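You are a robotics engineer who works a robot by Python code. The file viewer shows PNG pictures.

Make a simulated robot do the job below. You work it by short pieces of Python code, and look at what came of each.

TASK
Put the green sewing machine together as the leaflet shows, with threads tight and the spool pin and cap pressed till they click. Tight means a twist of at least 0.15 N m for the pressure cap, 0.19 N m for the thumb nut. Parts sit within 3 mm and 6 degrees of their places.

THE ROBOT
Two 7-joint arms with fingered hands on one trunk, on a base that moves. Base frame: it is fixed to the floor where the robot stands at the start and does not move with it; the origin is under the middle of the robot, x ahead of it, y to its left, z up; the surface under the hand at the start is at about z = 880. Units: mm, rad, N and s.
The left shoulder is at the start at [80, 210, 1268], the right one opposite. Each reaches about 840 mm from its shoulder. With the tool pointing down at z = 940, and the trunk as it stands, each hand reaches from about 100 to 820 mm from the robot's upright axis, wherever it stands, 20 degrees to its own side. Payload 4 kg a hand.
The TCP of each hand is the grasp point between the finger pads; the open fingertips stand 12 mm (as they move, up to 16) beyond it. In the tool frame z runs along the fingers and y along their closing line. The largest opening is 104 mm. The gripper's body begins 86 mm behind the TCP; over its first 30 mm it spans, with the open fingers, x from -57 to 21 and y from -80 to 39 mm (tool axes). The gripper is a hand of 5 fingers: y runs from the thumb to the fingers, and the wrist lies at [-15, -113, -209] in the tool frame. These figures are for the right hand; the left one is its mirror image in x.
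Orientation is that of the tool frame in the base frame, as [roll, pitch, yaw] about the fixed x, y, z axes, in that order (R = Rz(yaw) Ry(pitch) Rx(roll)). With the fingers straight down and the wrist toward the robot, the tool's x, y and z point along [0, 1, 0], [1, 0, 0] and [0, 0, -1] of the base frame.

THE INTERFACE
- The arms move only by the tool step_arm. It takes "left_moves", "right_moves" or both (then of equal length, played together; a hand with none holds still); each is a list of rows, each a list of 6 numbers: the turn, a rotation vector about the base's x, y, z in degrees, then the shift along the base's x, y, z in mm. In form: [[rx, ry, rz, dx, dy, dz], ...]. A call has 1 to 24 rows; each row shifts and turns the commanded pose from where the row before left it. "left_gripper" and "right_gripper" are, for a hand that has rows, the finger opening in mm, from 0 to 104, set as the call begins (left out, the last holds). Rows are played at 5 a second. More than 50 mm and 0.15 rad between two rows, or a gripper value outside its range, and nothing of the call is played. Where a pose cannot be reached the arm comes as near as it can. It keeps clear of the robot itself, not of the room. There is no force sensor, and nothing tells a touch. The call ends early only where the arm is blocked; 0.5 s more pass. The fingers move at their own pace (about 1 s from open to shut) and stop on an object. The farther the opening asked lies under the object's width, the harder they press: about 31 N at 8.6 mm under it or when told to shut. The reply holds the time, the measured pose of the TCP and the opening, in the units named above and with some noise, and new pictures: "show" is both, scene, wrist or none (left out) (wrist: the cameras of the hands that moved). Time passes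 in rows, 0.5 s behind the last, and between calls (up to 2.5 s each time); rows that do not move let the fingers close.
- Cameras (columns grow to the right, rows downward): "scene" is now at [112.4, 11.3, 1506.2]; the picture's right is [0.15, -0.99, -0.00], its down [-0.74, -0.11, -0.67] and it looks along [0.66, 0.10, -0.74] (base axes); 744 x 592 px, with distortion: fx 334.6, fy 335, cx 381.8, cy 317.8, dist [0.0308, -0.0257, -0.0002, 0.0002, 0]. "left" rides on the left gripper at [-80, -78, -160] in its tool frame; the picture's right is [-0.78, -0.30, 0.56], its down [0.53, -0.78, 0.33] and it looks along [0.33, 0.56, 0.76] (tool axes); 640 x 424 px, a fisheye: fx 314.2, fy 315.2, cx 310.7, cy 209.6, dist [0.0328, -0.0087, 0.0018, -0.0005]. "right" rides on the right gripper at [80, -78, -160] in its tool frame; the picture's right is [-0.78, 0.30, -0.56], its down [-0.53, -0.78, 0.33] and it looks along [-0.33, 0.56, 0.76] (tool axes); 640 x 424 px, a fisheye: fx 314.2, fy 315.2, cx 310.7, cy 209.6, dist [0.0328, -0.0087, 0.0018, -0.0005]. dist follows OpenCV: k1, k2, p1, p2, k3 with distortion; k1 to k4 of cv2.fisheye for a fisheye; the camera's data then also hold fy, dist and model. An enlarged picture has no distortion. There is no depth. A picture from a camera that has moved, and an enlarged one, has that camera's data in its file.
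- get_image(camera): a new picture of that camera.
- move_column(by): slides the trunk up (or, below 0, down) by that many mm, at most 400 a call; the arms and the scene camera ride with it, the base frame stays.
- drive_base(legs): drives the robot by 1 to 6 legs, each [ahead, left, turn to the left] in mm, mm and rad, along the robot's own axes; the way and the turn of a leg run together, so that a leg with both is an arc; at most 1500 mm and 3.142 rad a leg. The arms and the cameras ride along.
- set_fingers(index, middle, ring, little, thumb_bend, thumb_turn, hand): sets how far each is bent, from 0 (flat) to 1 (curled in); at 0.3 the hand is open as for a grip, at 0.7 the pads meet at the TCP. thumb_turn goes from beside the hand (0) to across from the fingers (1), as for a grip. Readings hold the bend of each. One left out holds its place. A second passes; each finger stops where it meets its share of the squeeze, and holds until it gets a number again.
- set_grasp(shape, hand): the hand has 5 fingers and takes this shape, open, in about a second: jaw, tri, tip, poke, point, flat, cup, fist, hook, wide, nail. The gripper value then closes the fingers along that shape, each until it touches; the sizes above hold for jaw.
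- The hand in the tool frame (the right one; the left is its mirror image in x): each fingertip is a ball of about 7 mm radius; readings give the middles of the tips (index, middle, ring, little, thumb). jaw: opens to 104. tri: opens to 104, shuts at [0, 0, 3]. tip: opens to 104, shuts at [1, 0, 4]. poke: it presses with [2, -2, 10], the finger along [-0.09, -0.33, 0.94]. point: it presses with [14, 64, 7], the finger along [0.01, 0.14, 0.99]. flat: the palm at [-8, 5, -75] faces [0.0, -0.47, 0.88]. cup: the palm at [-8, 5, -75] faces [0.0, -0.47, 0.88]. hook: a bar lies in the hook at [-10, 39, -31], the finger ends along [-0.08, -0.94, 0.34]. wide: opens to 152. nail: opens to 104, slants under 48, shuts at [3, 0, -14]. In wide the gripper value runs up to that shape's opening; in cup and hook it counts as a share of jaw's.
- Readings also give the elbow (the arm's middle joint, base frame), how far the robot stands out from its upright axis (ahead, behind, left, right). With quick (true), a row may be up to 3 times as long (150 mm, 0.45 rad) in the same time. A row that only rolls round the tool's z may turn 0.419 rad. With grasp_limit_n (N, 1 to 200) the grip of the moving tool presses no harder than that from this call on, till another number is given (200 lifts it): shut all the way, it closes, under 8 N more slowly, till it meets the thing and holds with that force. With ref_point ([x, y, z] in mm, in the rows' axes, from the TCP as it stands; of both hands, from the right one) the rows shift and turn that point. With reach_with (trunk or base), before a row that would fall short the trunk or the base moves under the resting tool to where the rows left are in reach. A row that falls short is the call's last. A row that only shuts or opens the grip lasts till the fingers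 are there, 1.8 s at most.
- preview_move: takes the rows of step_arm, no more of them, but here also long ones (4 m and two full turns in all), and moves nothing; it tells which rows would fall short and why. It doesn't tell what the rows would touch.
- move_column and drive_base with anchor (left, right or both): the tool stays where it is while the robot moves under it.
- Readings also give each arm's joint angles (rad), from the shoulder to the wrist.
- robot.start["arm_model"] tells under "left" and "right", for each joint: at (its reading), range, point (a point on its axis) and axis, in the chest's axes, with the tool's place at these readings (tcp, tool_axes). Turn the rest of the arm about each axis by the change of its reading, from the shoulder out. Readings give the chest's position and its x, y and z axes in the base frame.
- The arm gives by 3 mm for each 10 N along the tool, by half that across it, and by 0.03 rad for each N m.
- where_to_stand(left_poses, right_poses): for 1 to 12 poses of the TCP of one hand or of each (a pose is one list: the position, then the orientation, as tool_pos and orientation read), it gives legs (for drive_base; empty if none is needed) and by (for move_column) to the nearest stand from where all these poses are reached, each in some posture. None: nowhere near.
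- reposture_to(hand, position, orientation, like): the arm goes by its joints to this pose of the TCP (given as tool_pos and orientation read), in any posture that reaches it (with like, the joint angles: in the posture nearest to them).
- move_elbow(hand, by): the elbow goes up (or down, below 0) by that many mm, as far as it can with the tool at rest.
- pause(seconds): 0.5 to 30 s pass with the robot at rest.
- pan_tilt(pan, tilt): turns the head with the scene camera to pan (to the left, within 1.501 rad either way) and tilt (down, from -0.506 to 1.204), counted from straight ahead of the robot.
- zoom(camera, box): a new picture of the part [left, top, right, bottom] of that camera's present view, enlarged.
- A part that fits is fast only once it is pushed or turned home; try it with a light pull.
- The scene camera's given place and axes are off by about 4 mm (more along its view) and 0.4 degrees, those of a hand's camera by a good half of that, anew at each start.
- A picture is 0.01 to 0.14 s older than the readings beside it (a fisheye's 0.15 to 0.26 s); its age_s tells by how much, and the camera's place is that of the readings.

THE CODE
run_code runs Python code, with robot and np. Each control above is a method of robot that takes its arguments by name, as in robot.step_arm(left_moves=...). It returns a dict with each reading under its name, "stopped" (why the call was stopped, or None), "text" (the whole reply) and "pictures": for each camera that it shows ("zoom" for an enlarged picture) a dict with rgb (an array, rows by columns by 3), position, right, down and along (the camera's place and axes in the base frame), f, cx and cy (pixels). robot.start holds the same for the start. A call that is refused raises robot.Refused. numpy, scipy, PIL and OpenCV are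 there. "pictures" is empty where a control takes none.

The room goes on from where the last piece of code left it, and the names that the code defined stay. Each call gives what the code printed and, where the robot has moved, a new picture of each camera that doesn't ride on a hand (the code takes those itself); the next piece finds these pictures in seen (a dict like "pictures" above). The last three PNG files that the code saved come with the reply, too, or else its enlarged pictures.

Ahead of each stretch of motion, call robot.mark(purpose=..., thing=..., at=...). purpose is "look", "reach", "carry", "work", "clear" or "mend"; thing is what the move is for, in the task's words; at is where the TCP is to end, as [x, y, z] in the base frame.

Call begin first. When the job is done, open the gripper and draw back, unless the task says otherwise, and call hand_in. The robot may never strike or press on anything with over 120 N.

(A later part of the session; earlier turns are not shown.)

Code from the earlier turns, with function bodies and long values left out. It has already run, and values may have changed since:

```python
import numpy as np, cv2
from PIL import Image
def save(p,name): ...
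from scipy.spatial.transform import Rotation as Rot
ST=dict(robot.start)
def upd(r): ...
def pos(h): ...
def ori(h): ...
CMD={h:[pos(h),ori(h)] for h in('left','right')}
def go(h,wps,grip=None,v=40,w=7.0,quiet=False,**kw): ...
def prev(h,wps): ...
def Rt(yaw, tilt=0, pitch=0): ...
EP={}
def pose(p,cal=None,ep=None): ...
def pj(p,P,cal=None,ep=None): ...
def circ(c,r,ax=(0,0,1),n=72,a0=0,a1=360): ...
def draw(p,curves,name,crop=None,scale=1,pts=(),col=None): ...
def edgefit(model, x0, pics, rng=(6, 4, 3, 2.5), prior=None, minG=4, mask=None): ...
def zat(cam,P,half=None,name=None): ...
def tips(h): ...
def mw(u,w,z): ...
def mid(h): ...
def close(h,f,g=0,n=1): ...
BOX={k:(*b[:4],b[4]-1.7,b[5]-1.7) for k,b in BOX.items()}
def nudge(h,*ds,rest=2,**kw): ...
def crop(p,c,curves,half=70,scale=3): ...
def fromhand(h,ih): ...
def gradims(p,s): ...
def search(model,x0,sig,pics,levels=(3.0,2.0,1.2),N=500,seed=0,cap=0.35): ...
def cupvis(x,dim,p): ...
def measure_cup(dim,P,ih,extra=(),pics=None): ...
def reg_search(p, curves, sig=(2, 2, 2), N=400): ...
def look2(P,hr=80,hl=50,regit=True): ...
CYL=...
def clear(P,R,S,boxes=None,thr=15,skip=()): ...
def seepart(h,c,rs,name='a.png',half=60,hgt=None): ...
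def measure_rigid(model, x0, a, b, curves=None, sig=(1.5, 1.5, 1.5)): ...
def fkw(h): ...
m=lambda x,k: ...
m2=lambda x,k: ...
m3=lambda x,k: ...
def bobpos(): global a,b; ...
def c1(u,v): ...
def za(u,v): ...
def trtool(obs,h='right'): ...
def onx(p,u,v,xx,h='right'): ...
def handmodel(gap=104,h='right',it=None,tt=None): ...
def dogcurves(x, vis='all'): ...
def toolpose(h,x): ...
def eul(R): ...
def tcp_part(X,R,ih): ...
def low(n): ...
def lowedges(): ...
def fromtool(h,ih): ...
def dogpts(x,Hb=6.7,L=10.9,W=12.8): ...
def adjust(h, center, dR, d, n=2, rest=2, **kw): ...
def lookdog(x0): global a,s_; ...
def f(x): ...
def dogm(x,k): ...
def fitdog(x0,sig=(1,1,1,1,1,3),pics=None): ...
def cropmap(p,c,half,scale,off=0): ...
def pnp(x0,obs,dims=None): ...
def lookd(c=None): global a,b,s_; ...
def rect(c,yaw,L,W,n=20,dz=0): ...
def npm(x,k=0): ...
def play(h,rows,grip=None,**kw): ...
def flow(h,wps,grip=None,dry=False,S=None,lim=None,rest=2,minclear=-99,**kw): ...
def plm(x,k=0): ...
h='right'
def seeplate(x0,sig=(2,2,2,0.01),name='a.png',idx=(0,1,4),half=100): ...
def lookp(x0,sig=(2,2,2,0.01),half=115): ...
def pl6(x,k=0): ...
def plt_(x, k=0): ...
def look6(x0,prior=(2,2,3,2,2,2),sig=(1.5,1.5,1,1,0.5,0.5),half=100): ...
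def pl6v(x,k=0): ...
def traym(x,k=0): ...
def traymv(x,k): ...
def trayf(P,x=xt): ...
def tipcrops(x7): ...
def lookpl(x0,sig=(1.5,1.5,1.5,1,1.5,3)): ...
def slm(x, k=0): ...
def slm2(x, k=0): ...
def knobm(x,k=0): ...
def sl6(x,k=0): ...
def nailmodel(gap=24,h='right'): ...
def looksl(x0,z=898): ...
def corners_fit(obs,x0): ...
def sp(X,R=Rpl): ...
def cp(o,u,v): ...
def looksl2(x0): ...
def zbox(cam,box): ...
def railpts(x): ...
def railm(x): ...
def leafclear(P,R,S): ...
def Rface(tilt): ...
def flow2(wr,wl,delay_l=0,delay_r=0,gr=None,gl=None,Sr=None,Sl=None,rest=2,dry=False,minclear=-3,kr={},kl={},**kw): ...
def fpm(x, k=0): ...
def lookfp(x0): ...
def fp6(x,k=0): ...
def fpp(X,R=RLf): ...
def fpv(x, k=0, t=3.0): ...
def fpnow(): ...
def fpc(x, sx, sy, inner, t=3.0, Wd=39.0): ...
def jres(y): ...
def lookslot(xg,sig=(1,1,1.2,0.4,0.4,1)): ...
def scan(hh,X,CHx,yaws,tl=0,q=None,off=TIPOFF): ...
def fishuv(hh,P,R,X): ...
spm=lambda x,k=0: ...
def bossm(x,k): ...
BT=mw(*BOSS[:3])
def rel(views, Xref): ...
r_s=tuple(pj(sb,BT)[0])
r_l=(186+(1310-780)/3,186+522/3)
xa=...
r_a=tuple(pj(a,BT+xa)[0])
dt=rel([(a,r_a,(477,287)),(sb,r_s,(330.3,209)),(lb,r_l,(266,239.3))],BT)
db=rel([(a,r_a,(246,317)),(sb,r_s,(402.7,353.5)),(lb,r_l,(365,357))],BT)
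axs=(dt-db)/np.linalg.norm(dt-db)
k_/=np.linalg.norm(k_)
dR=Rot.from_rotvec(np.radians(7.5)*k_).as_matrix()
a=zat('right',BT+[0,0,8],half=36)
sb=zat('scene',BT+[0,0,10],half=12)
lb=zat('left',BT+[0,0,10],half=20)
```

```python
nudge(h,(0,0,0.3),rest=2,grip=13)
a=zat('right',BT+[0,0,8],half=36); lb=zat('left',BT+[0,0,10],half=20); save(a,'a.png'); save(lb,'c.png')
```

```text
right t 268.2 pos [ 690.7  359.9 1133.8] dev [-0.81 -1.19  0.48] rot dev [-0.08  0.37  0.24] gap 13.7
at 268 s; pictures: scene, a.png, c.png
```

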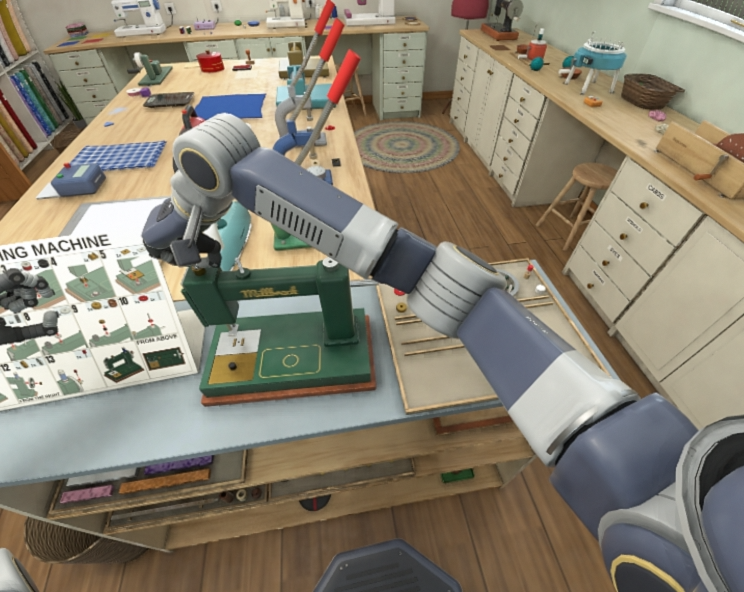

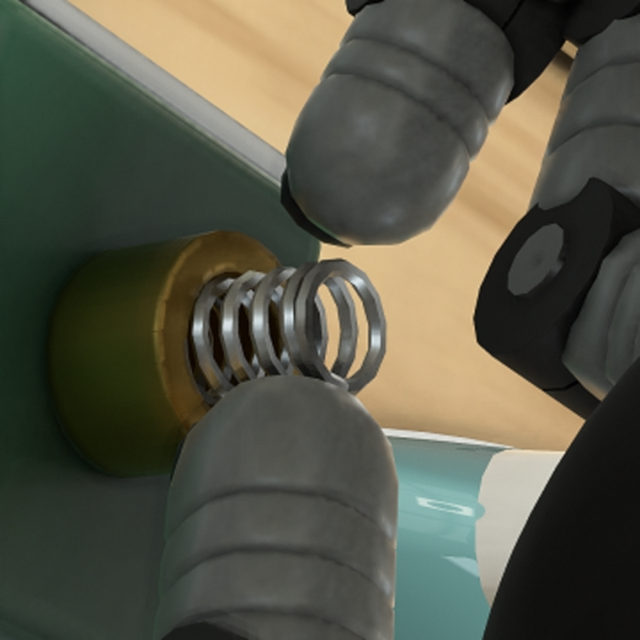

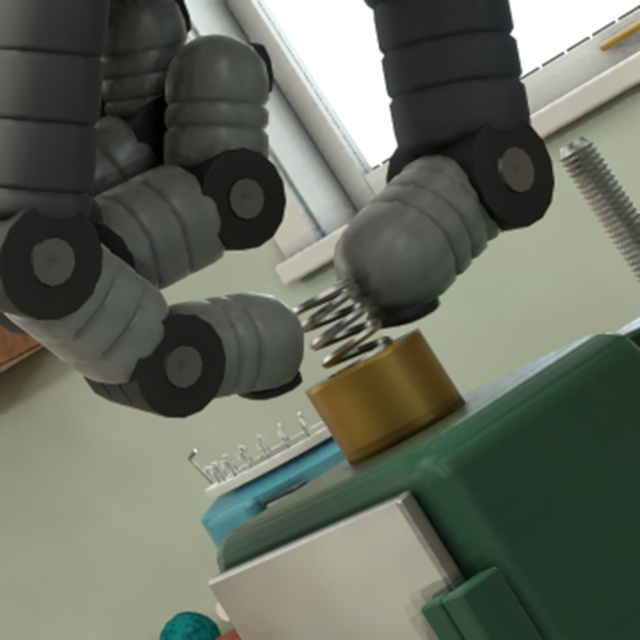

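```python
robot.mark(purpose='reach',thing='pressure cap',at=[534,-162,912])
BOX['boss']=(-5,14,-8,10,1124,1148)
pc=trayf([538.79,-161.51,916.07]); P0,R0=CMD[h]; Rc_=Rt(84,0)
flow(h,[(P0+[0,0,26],R0),([630,290,1190],Rt(76,-12)),([555,50,1150],Rt(80,-6)),([535,-140,1010],Rc_),([pc[0],pc[1],948],Rc_)],grip=20,S=nailmodel(20),v=48,v0=7,v1=12,acc=15,blend=40,rest=0)
upd(robot.set_grasp(shape='tri',hand=h))
lb=zat('left',BT+[0,0,5],half=20); sb=zat('scene',BT+[0,0,5],half=12)
Image.fromarray(np.hstack([crop(sb,BT+[0,0,3],[circ(BT+[0,0,10],5.2)],half=110,scale=3),crop(lb,BT+[0,0,3],[],half=110,scale=3)])).save('b.png')
a=zat('right',pc-[0,0,10],half=55); T=tips(h)
capm=lambda x,k=0:[circ([x[0],x[1],x[2]],x[3],n=48),circ([x[0],x[1],889.6],x[3]+0.9,n=24,a0=120,a1=270)]
xc=search(capm,[*pc,12.6],[2,2,1,0.4],[a],N=400); draw(a,capm(xc),'a.png'); print(mid(h),pos(h))
```

```text
rows 18 near {'boss': (-0.7, [1, -17, -15], 0)} | every row is in reach
right t 272.8 pos [ 535.4 -162.6  947.5] dev [ 1.14 -0.49 -0.5 ] rot dev [-0.02  0.12 -0.05] gap 20.0
elbow [244.4, -269.9, 1077.9] [1.246, 0.908, -1.141, 1.41, 1.482, -1.737, -1.412]
search [ 533.75 -161.    916.31   12.95] 55.9
[ 531.23 -161.91  945.26] [ 535.4 -162.5  947.5]
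at 274 s; pictures: scene, b.png, a.png
```

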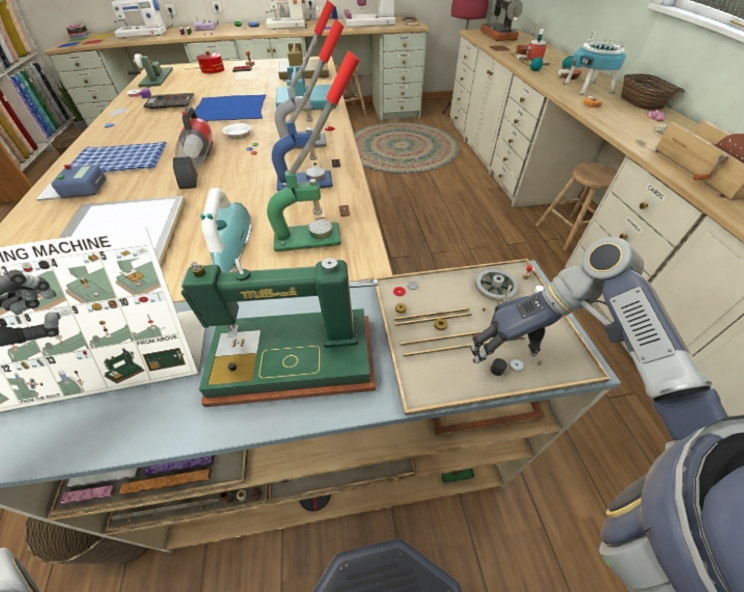

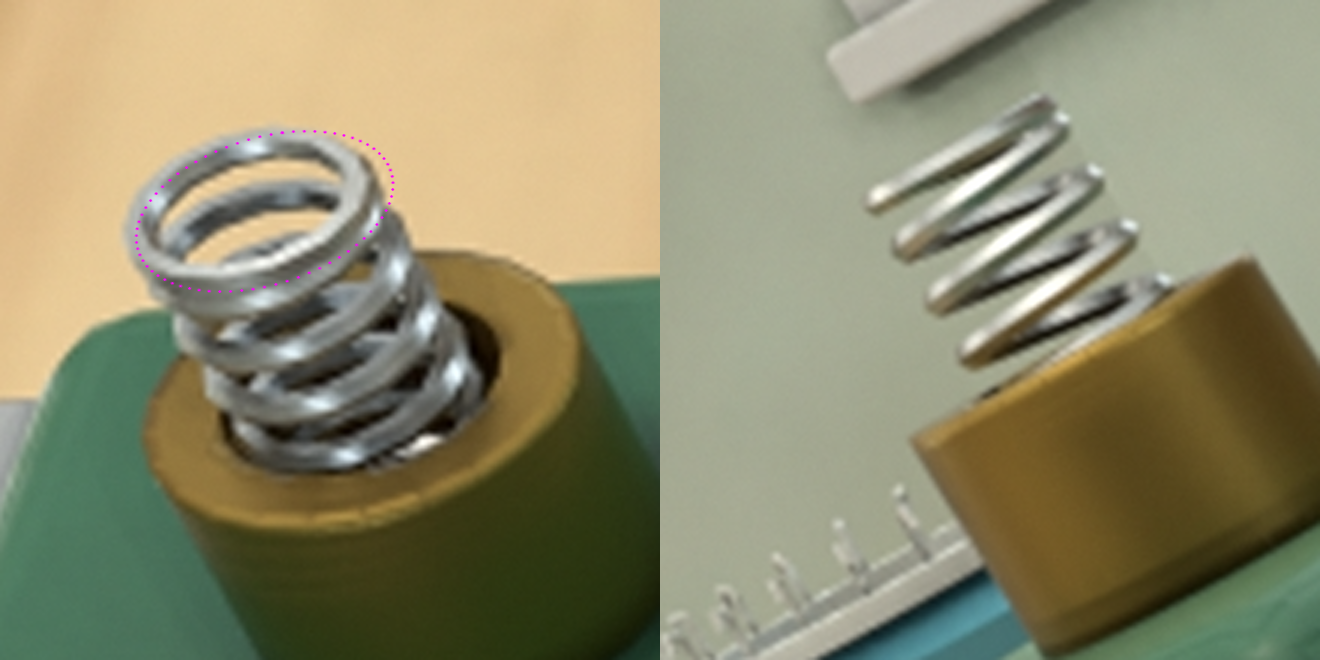

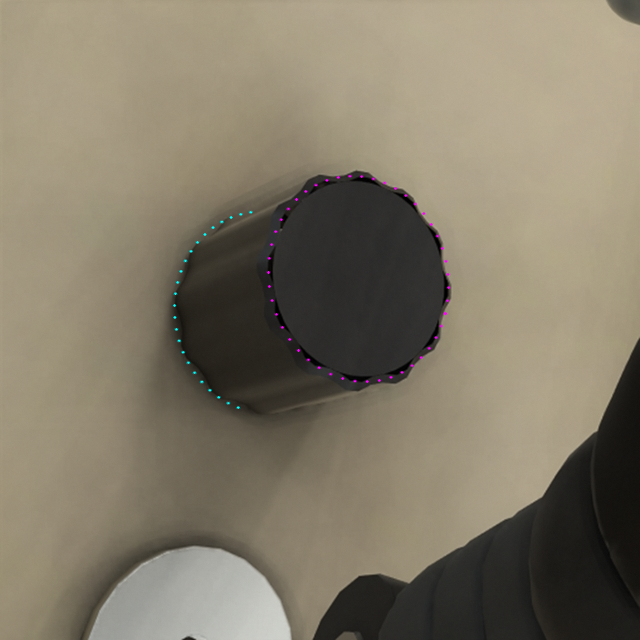

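```python
CO=np.array([-0.4,-1.0,0]); Pg=np.array([xc[0],xc[1],912.0])-Rc_@CO-(pos(h)-CMD[h][0])*[0.5,0.5,0]
go(h,[(Pg+[0,0,22],Rc_,4)],grip=44,grasp_limit_n=200,quiet=True); print(ST['right_fingertips'])
go(h,[(Pg+[0,0,6],Rc_,9),(Pg,Rc_,6)])
robot.mark(purpose='carry',thing='pressure cap',at=list(mw(4.5,1.3,1150)))
close(h,12,n=1); print(ST['right_fingertips'])
nudge(h,(0,0,8),(0,3,16),rest=2); CYL.pop('pcap',None)
a=zat('right',pos(h)-[0,0,10],half=55); b=zat('scene',pos(h)-[0,0,10],half=14); T=tips(h)
def cap5(x,k=0):
    ax_=np.array([x[3]/100,x[4]/100,1.]); ax_/=np.linalg.norm(ax_); return [circ(x[:3],12.6,ax_,n=48),circ(x[:3]-26.5*ax_,13.3,ax_,n=24,a0=[120,70][k],a1=[270,220][k])]
xc5=search(cap5,np.r_[pos(h)+Rc_@CO+[0,0,4],0,0],[1,1,1.5,3,3],[a,b],N=500)
draw(a,cap5(xc5,0),'a.png'); draw(b,cap5(xc5,1),'b.png')
```

```text
[[9.0, 29.0, 4.1], [-9.3, 28.0, 4.6], [-25.6, -6.8, -55.9], [-36.1, -8.1, -62.2], [0.5, -28.1, 2.4]]
right t 276.1 pos [ 532.9 -160.2  912.5] dev [ 0.01 -0.44  0.5 ] rot dev [-0.02  0.12 -0.05] gap 43.3
right t 277.8 pos [ 532.9 -159.7  912.4] dev [0.01 0.06 0.4 ] rot dev [-0.02  0.12 -0.05] gap 19.0
tips [9.0, 13.3, 4.1] [-0.2, -19.4, 2.6] mid [ 528.2  -162.27  909.06]
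[[9.0, 13.3, 4.1], [-8.5, 16.6, 3.3], [-25.1, -6.5, -59.9], [-36.3, -6.9, -65.6], [-0.2, -19.4, 2.6]]
right t 279.1 pos [ 533.4 -156.7  938.6] dev [0.51 0.06 2.6 ] rot dev [-0.02  0.12 -0.05] gap 18.5
search [ 535.37 -158.32  942.99    1.04    0.13] 86.2
at 279 s; pictures: scene, a.png, b.png
```

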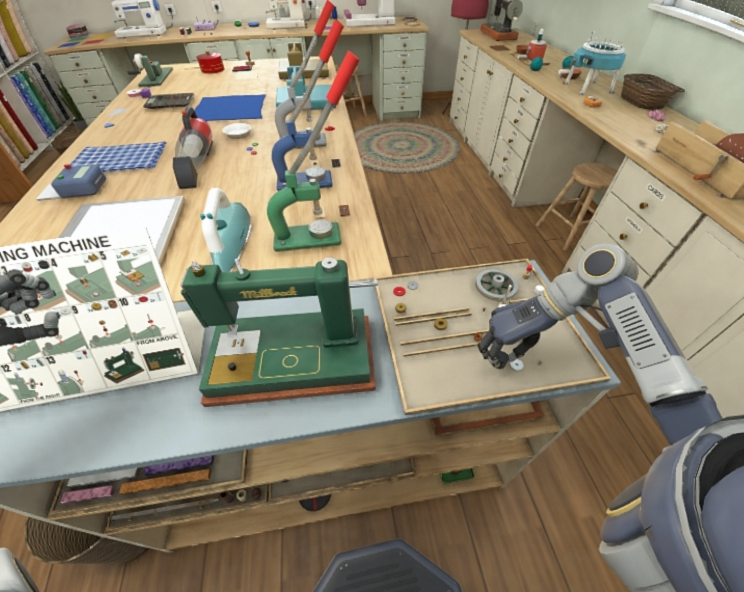

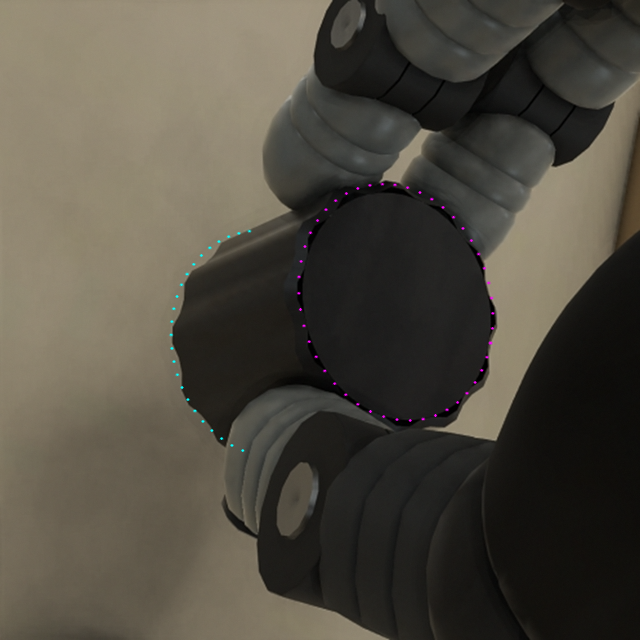

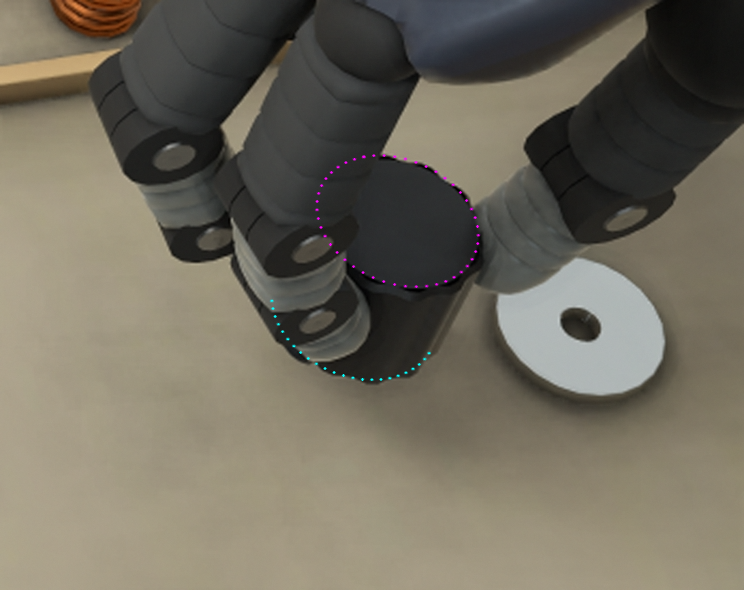

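```python
ihc=ori(h).T@(xc5[:3]-pos(h)); Rb=Rt(80,0); P0,R0=CMD[h]
Ph=BT+[0,0,16+26.5]-Rb@ihc; print(Ph)
SC=np.vstack([handmodel(24,h),np.r_[ihc+[0,0,13],14][None]])
flow(h,[([540,-120,1030],R0),([565,80,1170],Rt(80,-3)),([630,290,1205],Rb),(Ph+[-3,-5,12],Rb),(Ph,Rb)],S=SC,v=48,v0=14,v1=6,acc=15,blend=45,minclear=1)
prev(h,[(Ph-[0,0,30],Rb),(None,Rt(30,0)),(None,Rt(-20,0))])
def capview(k_=1):
    lb=zat('left',BT+[0,0,18],half=32); sb=zat('scene',BT+[0,0,18],half=20); a=zat('right',BT+[0,0,12],half=55)
    save(a,'a.png'); save(sb,'b.png'); save(lb,'c.png'); return a,sb,lb
a,sb,lb=capview()
```

```text
[ 683.91  362.27 1175.14]
rows 17 near {'boss': (4.5, [-2, -1, 8], 16)} | every row is in reach
right t 283.8 pos [ 684.   363.8 1174.3] dev [ 0.09  1.53 -0.84] rot dev [ 0.08 -0.07  0.17] gap 18.6
elbow [478.7, 38.7, 1287.7] [-0.347, 1.669, -1.044, 0.443, 1.51, -1.351, -0.639]
every row is in reach
right fingertips at the last pose, as now bent (base frame): [[701.0, 366.0, 1141.0], [697.0, 348.0, 1141.0], [672.0, 340.0, 1211.0], [666.0, 330.0, 1215.0], [667.0, 370.0, 1142.0]]
at 284 s; pictures: scene, a.png, b.png, c.png
```

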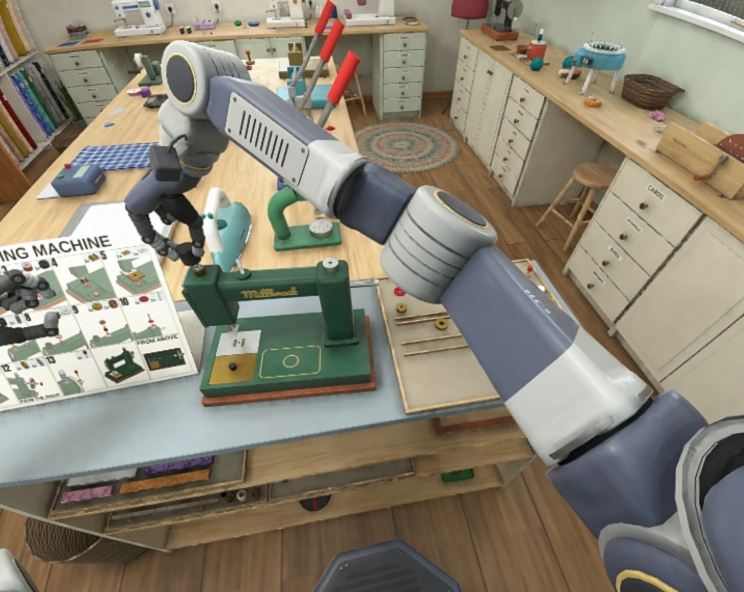

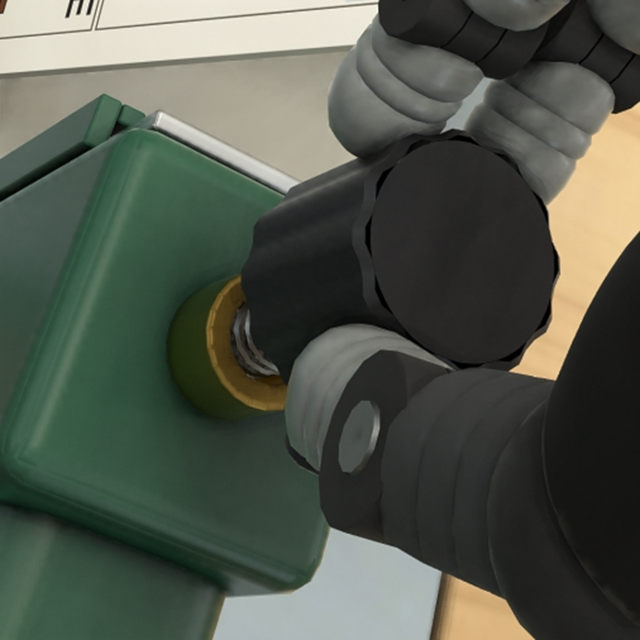

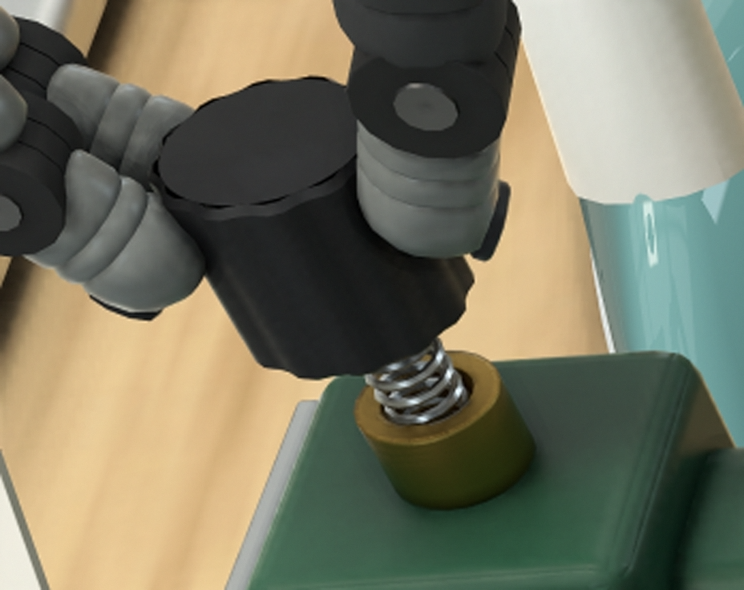

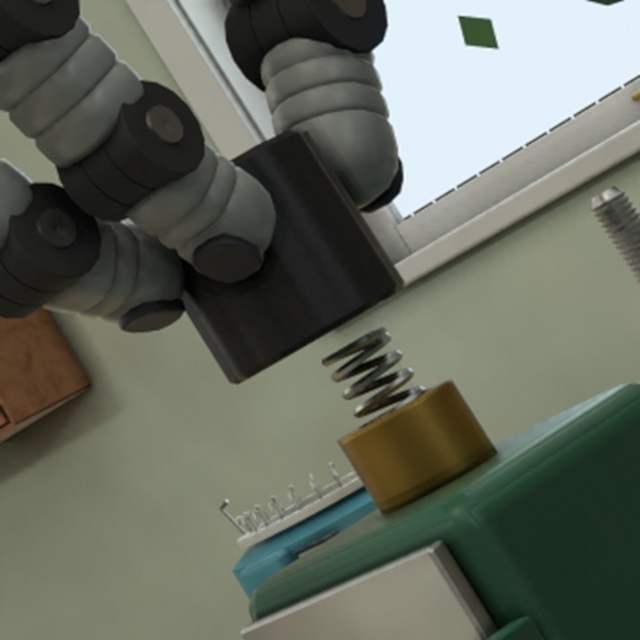

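```python
def cylsil(p,c,r,hh,ax=(0,0,1),top=True,r2=None,n=48):
    ax=np.array(ax,float); ax/=np.linalg.norm(ax); c=np.array(c,float); v=pose(p)[0]-c; e1=v-ax*(v@ax); dist=np.linalg.norm(e1); e1/=dist; e2=np.cross(ax,e1)
    a0=np.arccos(min(r/dist,0.99)); A=np.linspace(-a0,a0,n//2); ring=lambda cc,A,rr: cc+rr*(np.outer(np.cos(A),e1)+np.outer(np.sin(A),e2))
    b_=c-ax*hh; out=[ring(c,np.linspace(0,2*np.pi,n),r2 or r) if (v@ax>0.15*dist and top) else ring(c,A,r),ring(b_,A,r)]
    for s_ in(1,-1): out.append(np.linspace(ring(c,np.array([s_*a0]),r)[0]-ax*0.7,ring(b_,np.array([s_*a0]),r)[0]+ax*0.7,max(4,int(hh*1.5))))
    return out
def regto(p,fn,x0=(0,0,0),sig=1.2):
    EP[p['ep']]=np.zeros(6); cv=fn(p); t,R=pose(p); v=np.mean(np.vstack(cv),0)-t; v/=np.linalg.norm(v); e1=np.cross(v,[0,0,1.]); e1/=np.linalg.norm(e1); e2=np.cross(v,e1)
    m=lambda x,k:[c-(x[0]*e1+x[1]*e2) for c in cv]
    x=search(m,[0,0],[sig,sig],[p],N=120); x=edgefit(m,x,[p],rng=(2,1.5)); EP[p['ep']]=np.r_[x[0]*e1+x[1]*e2,0,0,0]
def axv(x): v=np.array([np.tan(np.radians(x[0])),np.tan(np.radians(x[1])),1.]); return v/np.linalg.norm(v)
def fitcyl(pics,x0,r,hh,sig=(1.2,1.2,1.2,1.5,1.5),r2=None,extra=None,ref=None,names=('a.png','b.png','c.png'),N=400,prior=None):
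    def m(x,k):
        o=cylsil(pics[k],x[:3],r,hh,axv(x[3:5]),r2=r2)
        return o+(extra(x,pics[k]) if extra else [])
    x=search(m,x0,sig,pics,N=N); x=edgefit(m,x,pics,rng=(2.5,2),prior=prior)
    for k,p_ in enumerate(pics): draw(p_,m(x,k)+(ref(p_) if ref else []),names[k])
    return x
bossf=lambda p:cylsil(p,BT,8.97,12.0)
for p_ in(a,sb,lb): regto(p_,bossf)
xk=fitcyl([a,sb,lb],np.r_[BT+[0,1.5,42],0,0],13.3,26.5,r2=12.3,ref=bossf); print('top',xk[:3]-BT,'bottom',xk[:3]-26.5*axv(xk[3:])-BT)
```

```text
search [-2.45 -1.12] 60.8
fit [-2.48 -1.12] med res 0.3 n 55
search [0.08 0.01] 89.1
fit [ 0.04 -0.04] med res 0.18 n 98
search [-3.06  0.14] 71.5
fit [-2.94  0.28] med res 0.33 n 81
search [ 686.89  364.07 1177.69   -0.19    2.68] 216.0
fit [ 686.99  364.16 1177.55    0.54    2.66] med res 0.73 n 222
top [ 1.25  3.64 40.51] bottom [ 1.    2.41 14.04]
at 284 s; pictures: a.png, b.png, c.png
```

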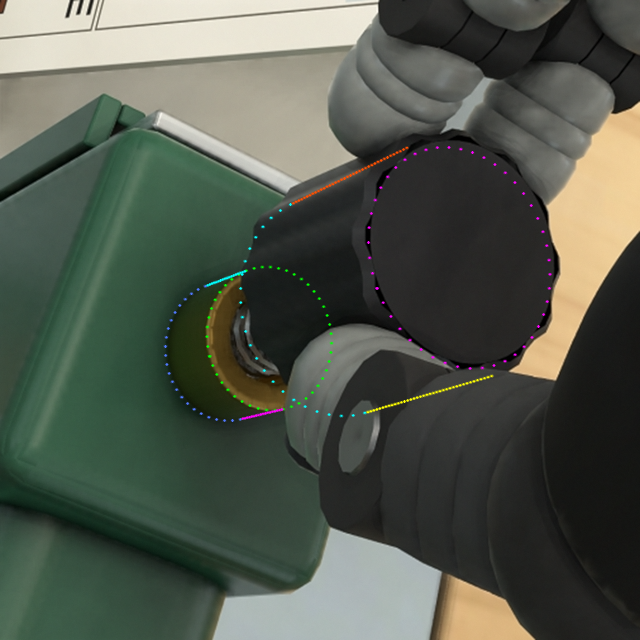

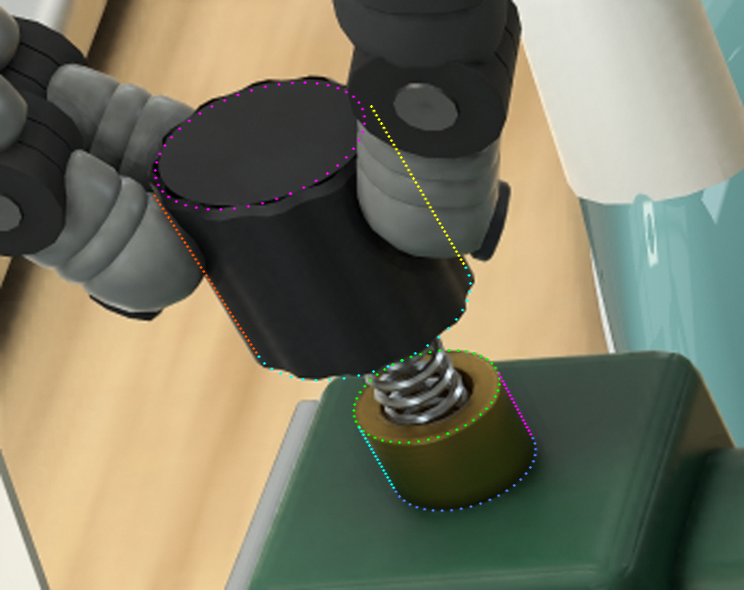

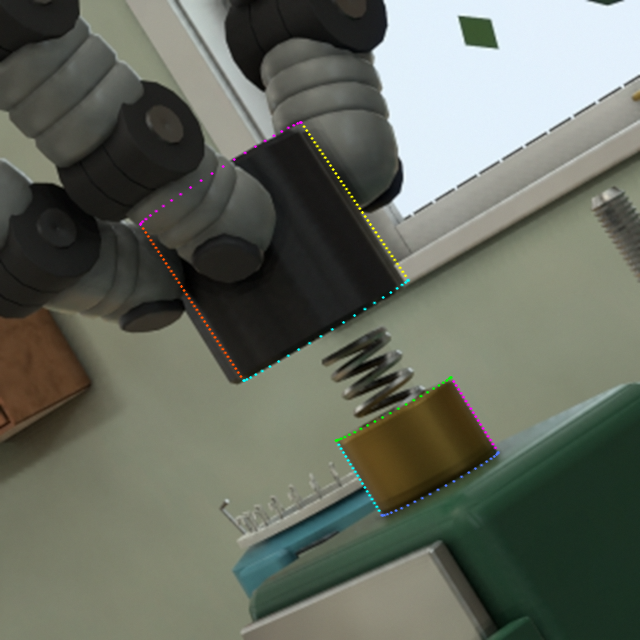

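```python
print(CMD[h][0],pos(h),ST['right_fingertips'])
robot.mark(purpose='carry',thing='pressure cap',at=[683,361,1163])
cb=BT+np.array([1.1,2.4,14.0])
# lean to +y by 2.7 deg -> rotate about +x by +2.4 (top moves to -y); lean to +x by .5 -> rotate about y by -0.4
dR=Rot.from_rotvec(np.radians([2.3,-0.4,0])).as_matrix()
adjust(h,cb,dR,[-1.1,-2.4,-10.5],n=3,rest=2)
a,sb,lb=capview()
for p_ in (a,sb,lb): regto(p_,bossf)
print([EP[p_['ep']][:3] for p_ in (a,sb,lb)])
pics=[a,sb,lb]
xk2=fitcyl(pics,np.r_[BT+[0,0,3.5+26.5],0,0],13.5,26.5,ref=bossf)
print(xk2, xk2[:3]-axv(xk2[3:5])*26.5-BT, xk2[:3]-BT)
```

```text
[ 683.91  362.27 1175.14] [ 684.   363.8 1174.3] [[8.9, 14.3, 3.7], [-8.5, 16.6, 3.3], [-24.9, -4.3, -66.3], [-37.5, -6.6, -70.0], [1.0, -18.9, 3.3]]
right t 284.8 pos [ 685.   359.3 1163.4] dev [ 2.36  0.36 -1.24] rot dev [ 0.03 -0.13  0.11] gap 18.6
search [1.51 0.23] 29.9
fit [1.54 0.36] med res 0.43 n 29
search [ 0.04 -0.56] 49.6
fit [ 0.07 -0.5 ] med res 0.22 n 49
search [-2.79  0.11] 73.1
fit [-2.68  0.24] med res 0.33 n 81
[array([ 0.66, -1.42, -0.19]), array([0.3 , 0.05, 0.4 ]), array([ 2.11,  1.66, -0.24])]
search [ 688.51  358.13 1166.01    1.03   -1.63] 200.1
fit [ 688.37  358.07 1166.07    0.42   -1.77] med res 0.39 n 206
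[ 688.37  358.07 1166.07    0.42   -1.77] [ 2.43 -1.62  2.55] [ 2.63 -2.44 29.04]
at 285 s; pictures: scene, a.png, b.png, c.png
```

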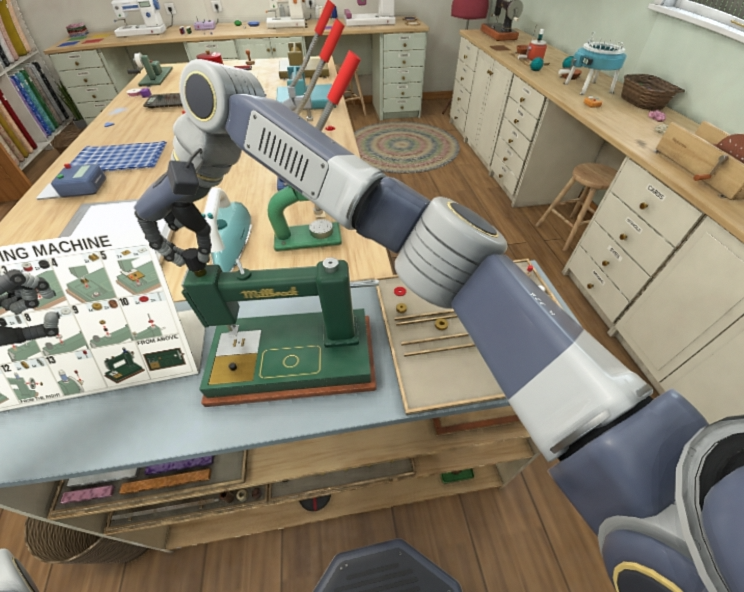

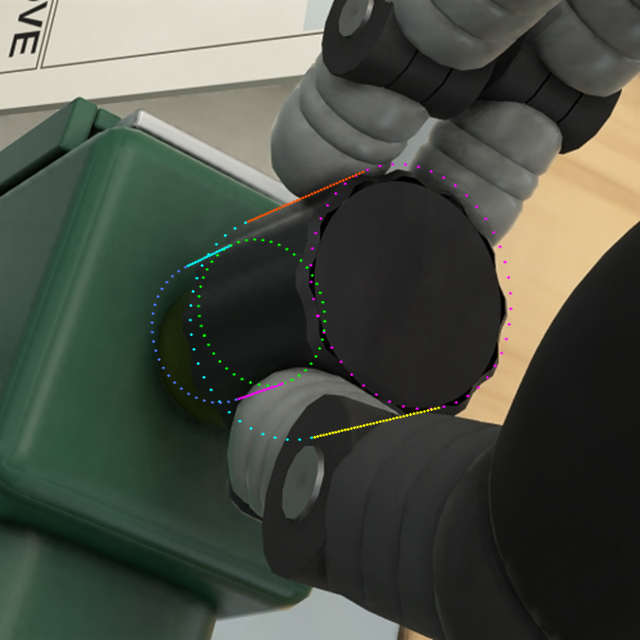

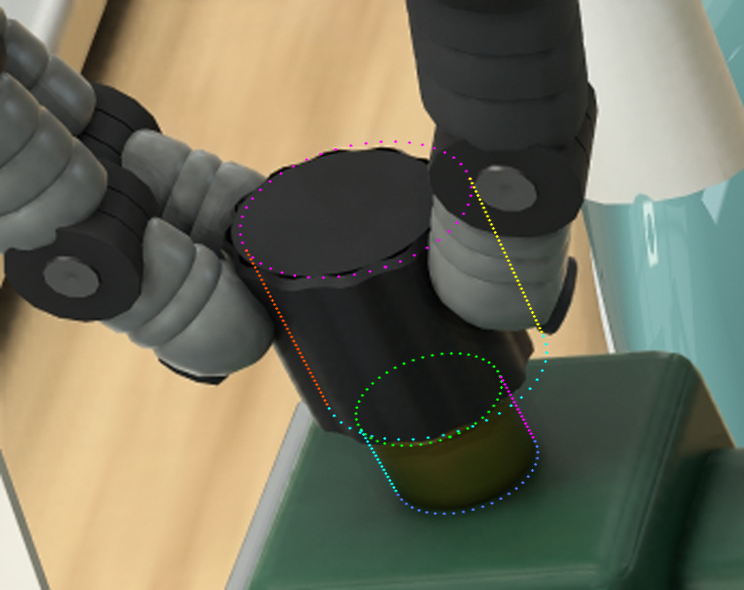

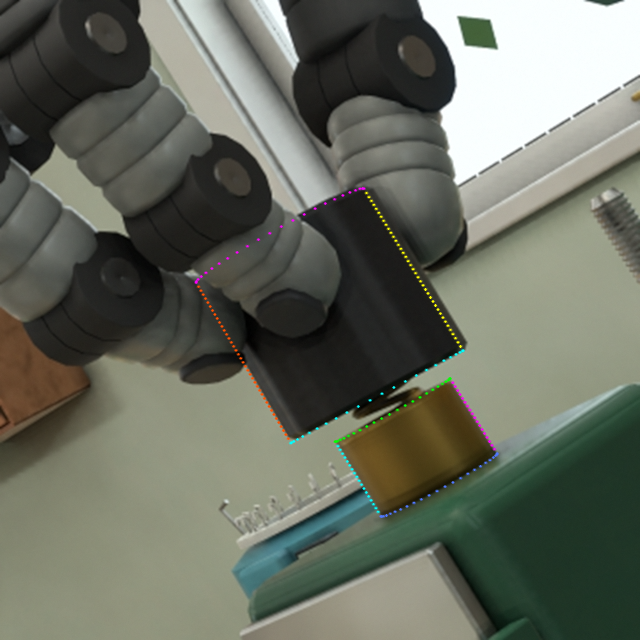

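```python
for x0_ in ([1.3,-0.3,29.5,0,0],[1.0,0.3,29.0,0.3,-1]):
    x=fitcyl(pics,np.r_[BT+x0_[:3],x0_[3:]],13.4,26.5,sig=(0.6,0.6,0.6,1,1),ref=bossf,N=600)
    print(x[3:5], x[:3]-axv(x[3:5])*26.5-BT, x[:3]-BT)
print(robot.pause.__doc__)
```

```text
search [ 687.36  359.8  1166.39    0.69   -1.22] 191.8
fit [ 687.19  359.69 1166.31    0.62   -1.73] med res 0.61 n 215
[ 0.62 -1.73] [ 1.16 -0.03  2.79] [ 1.45 -0.83 29.27]
search [ 687.34  359.8  1166.41    0.6    -1.18] 191.8
fit [ 687.15  359.75 1166.34    0.43   -1.41] med res 0.63 n 211
[ 0.43 -1.41] [ 1.21 -0.11  2.82] [ 1.41 -0.76 29.31]
None
at 285 s; pictures: a.png, b.png, c.png
```

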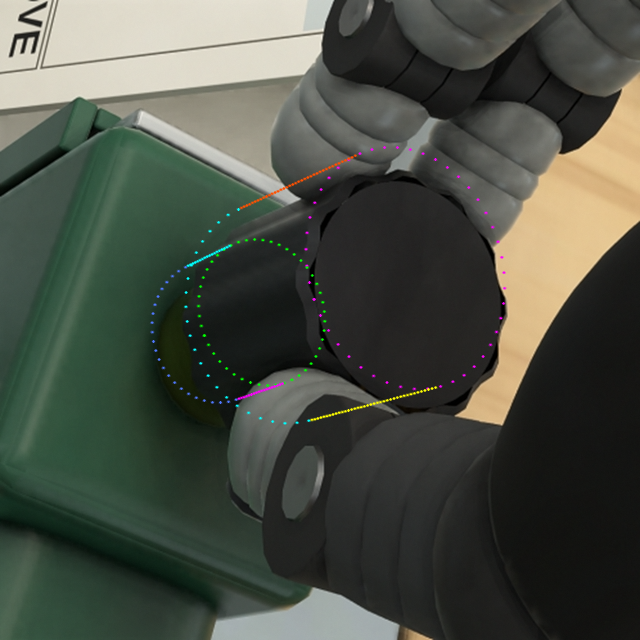

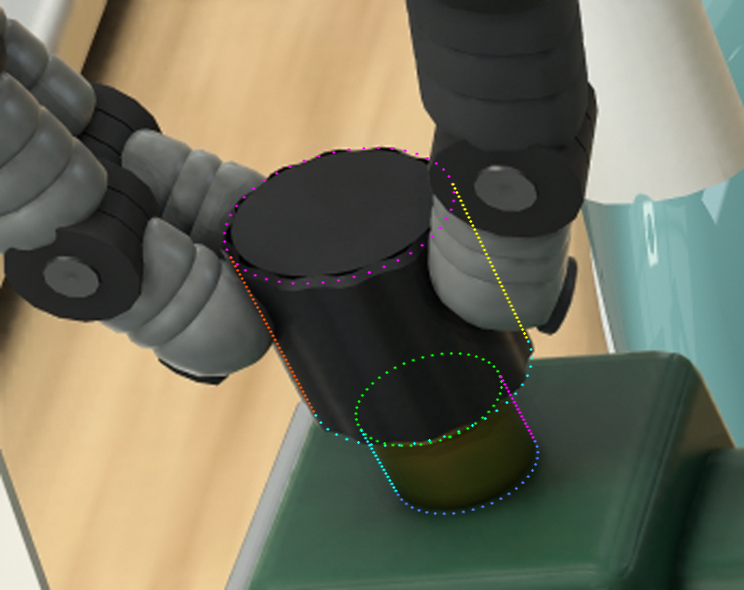

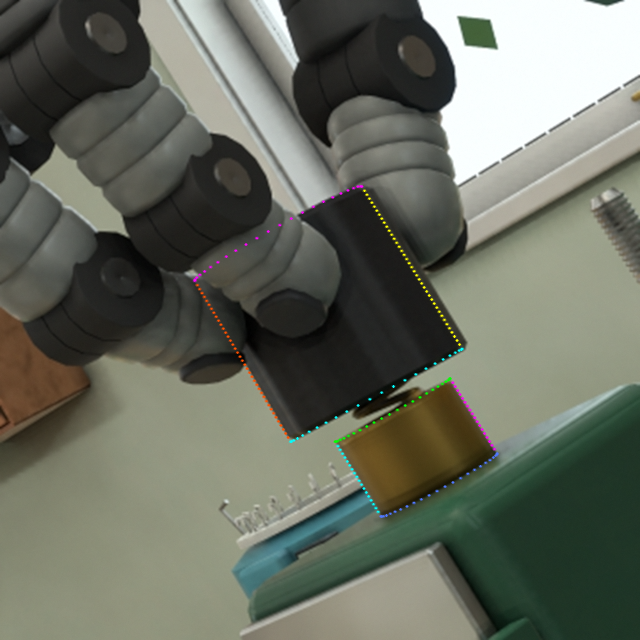

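```python
robot.mark(purpose='carry',thing='pressure cap',at=[683,359,1158])
cb=BT+np.array([1.2,-0.1,2.8])
dR=Rot.from_rotvec(np.radians([-1.0,-0.4,0])).as_matrix()
adjust(h,cb,dR,[-1.2,0.0,-1.3],n=1,rest=0)
nudge(h,[0,0,-2.5],[0,0,-2.0],rest=2)
a,sb,lb=capview()
for p_ in (sb,lb): regto(p_,bossf)
pics=[sb,lb]
x=fitcyl(pics,np.r_[BT+[0,0,-2+26.5],0,0],13.4,26.5,sig=(1,1,1.5,1,1),ref=bossf,N=600,names=('b.png','c.png'))
print(x[3:5], x[:3]-axv(x[3:5])*26.5-BT, x[:3]-BT)
```

```text
right t 285.3 pos [ 681.   360.1 1163.3] dev [-0.28  0.75 -0.04] rot dev [ 0.31  0.17 -0.01] gap 18.6
right t 286.6 pos [ 682.6  358.3 1159.8] dev [ 1.32 -1.05  0.96] rot dev [0.01 0.1  0.16] gap 18.4
search [-0.01 -3.53] 35.4
fit [-0.01 -3.45] med res 0.21 n 25
search [-2.7  -0.05] 74.6
fit [-2.59  0.13] med res 0.35 n 81
search [ 684.97  359.47 1163.85   -1.65   -0.03] 147.8
fit [ 685.    359.5  1163.68   -1.3    -0.33] med res 0.42 n 155
[-1.3  -0.33] [-0.14 -0.86  0.15] [-0.74 -1.02 26.65]
at 287 s; pictures: scene, a.png, b.png, c.png
```

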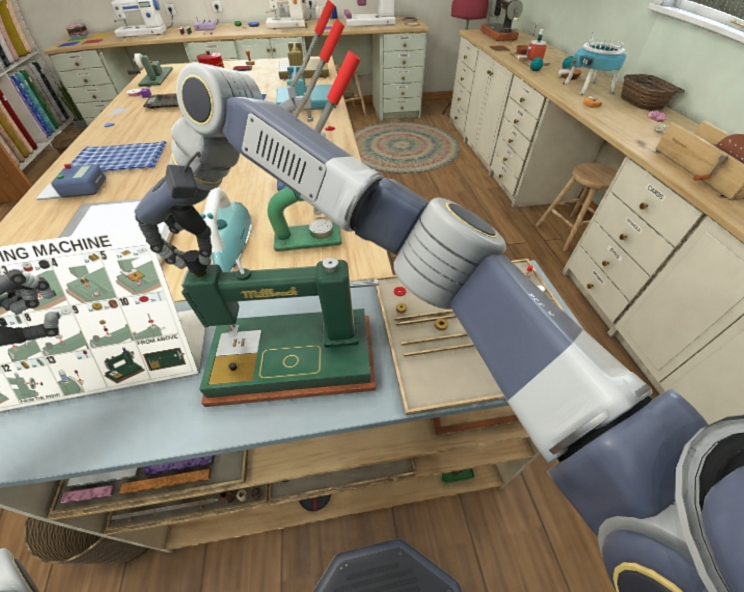

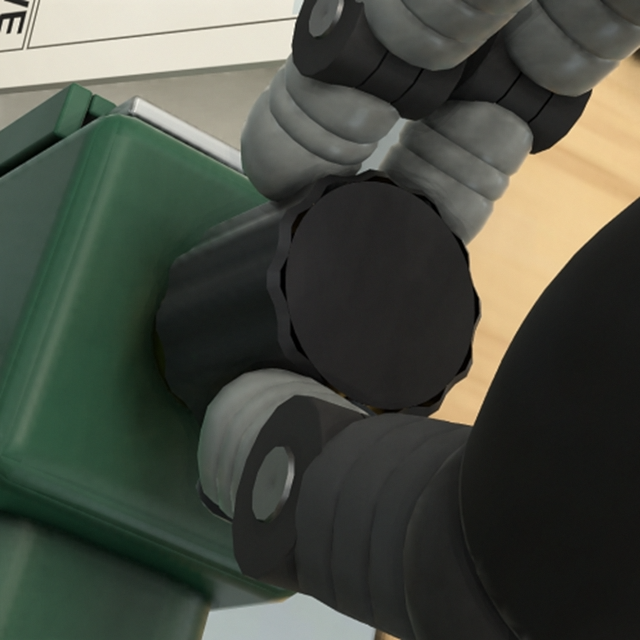

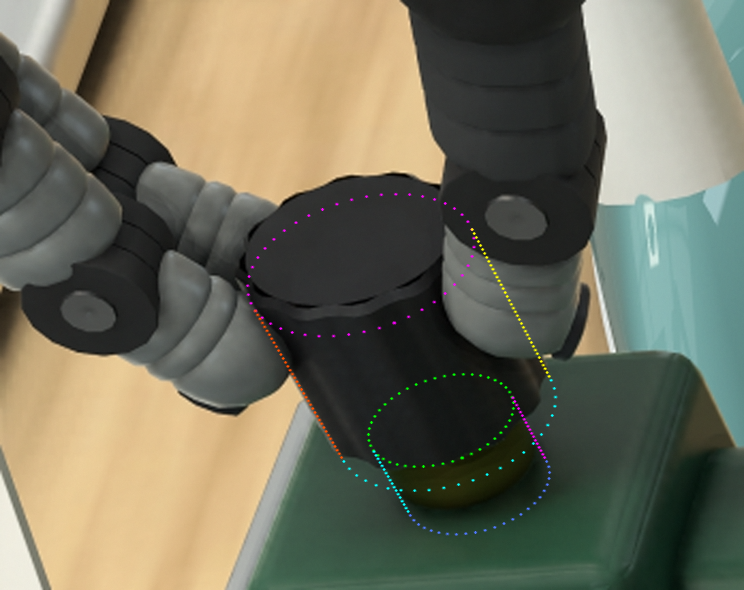

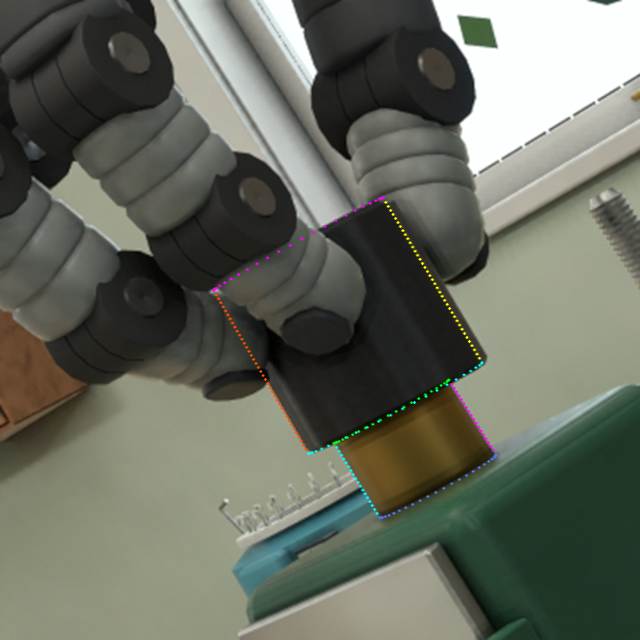

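```python
EP[sb['ep']]=np.r_[0.3,0.05,0.4,0,0,0]
x=fitcyl(pics,np.r_[BT+[0,0,26.5],0,0],13.4,26.5,sig=(1,1,1.0,1,1),ref=bossf,N=600,names=('b.png','c.png'))
print(x[3:5], x[:3]-axv(x[3:5])*26.5-BT, x[:3]-BT)
z=zbox('scene',[95,320,200,400]); save(z,'a.png')
```

```text
search [ 685.27  359.24 1163.67   -0.72   -0.67] 171.1
fit [ 685.18  359.27 1163.54   -0.9    -0.89] med res 0.47 n 181
[-0.9  -0.89] [-0.15 -0.83  0.01] [-0.57 -1.24 26.51]
at 287 s; pictures: b.png, c.png, a.png
```

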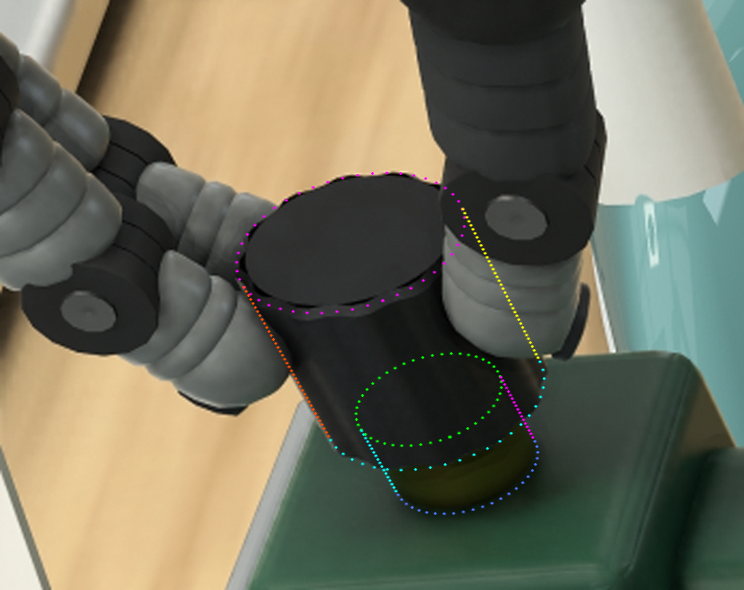

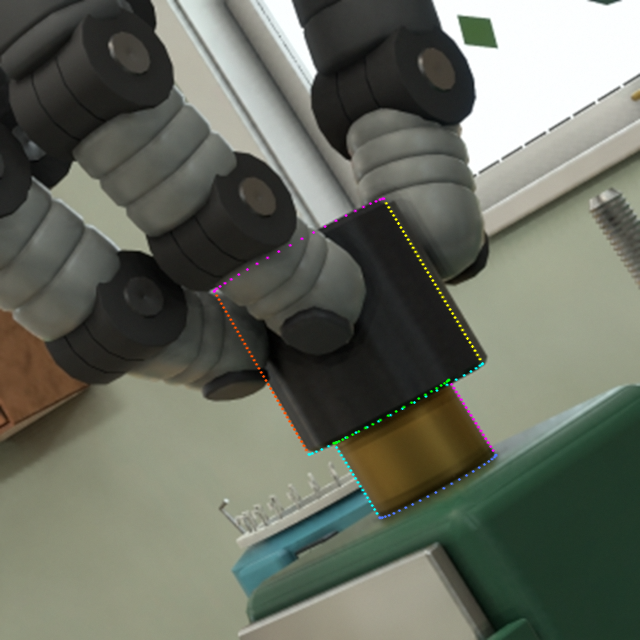

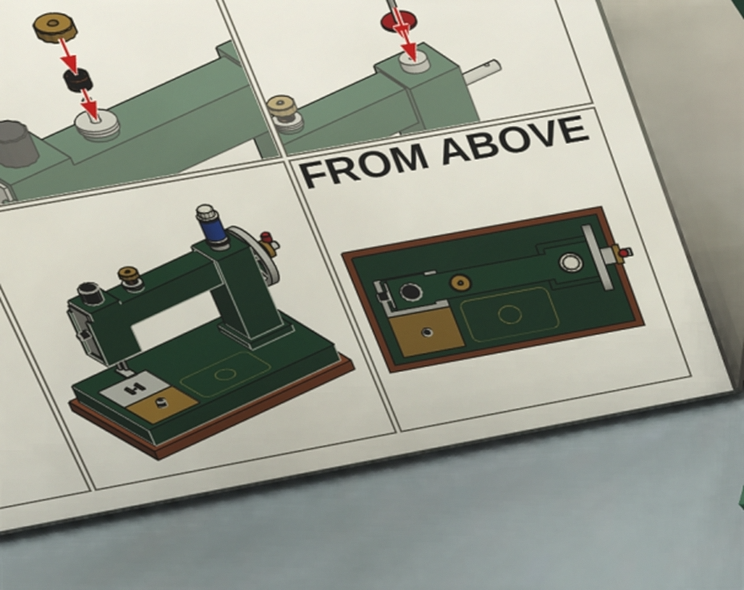

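```python
def capfit(z0,epS=(0.3,0.05,0.4),epL=None,show=True):
    lb=zat('left',BT+[0,0,12],half=32); sb=zat('scene',BT+[0,0,12],half=20)
    EP[sb['ep']]=np.r_[epS,0,0,0]
    if epL is None: regto(lb,bossf)
    else: EP[lb['ep']]=np.r_[epL,0,0,0]
    x=fitcyl([sb,lb],np.r_[BT+[0,0,z0+26.5],0,0],13.4,26.5,sig=(0.8,0.8,2.0,1,1),ref=bossf,N=600,names=('b.png','c.png'))
    print('tilt',x[3:5],'bottom', x[:3]-axv(x[3:5])*26.5-BT,'top', x[:3]-BT,'epL',EP[lb['ep']][:3]); return x,sb,lb
robot.mark(purpose='carry',thing='pressure cap',at=[683,360,1156])
nudge(h,[0,0,2.3],[0.2,0.9,0],[0,0,-1.5],[0,0,-1.5],rest=2)
x,sb,lb=capfit(-2)
```

```text
right t 287.9 pos [ 681.8  361.1 1158.4] dev [0.32 0.85 0.26] rot dev [-0.1   0.12  0.16] gap 18.6
search [-2.85 -1.71] 59.6
fit [-2.8  -1.83] med res 0.46 n 65
search [ 683.78  359.56 1163.      0.52   -0.81] 147.8
fit [ 683.73  359.61 1162.85    0.32   -0.9 ] med res 0.5 n 157
tilt [ 0.32 -0.9 ] bottom [-2.16 -0.49 -0.68] top [-2.02 -0.9  25.82] epL [2.26 1.64 1.83]
at 288 s; pictures: scene, b.png, c.png
```

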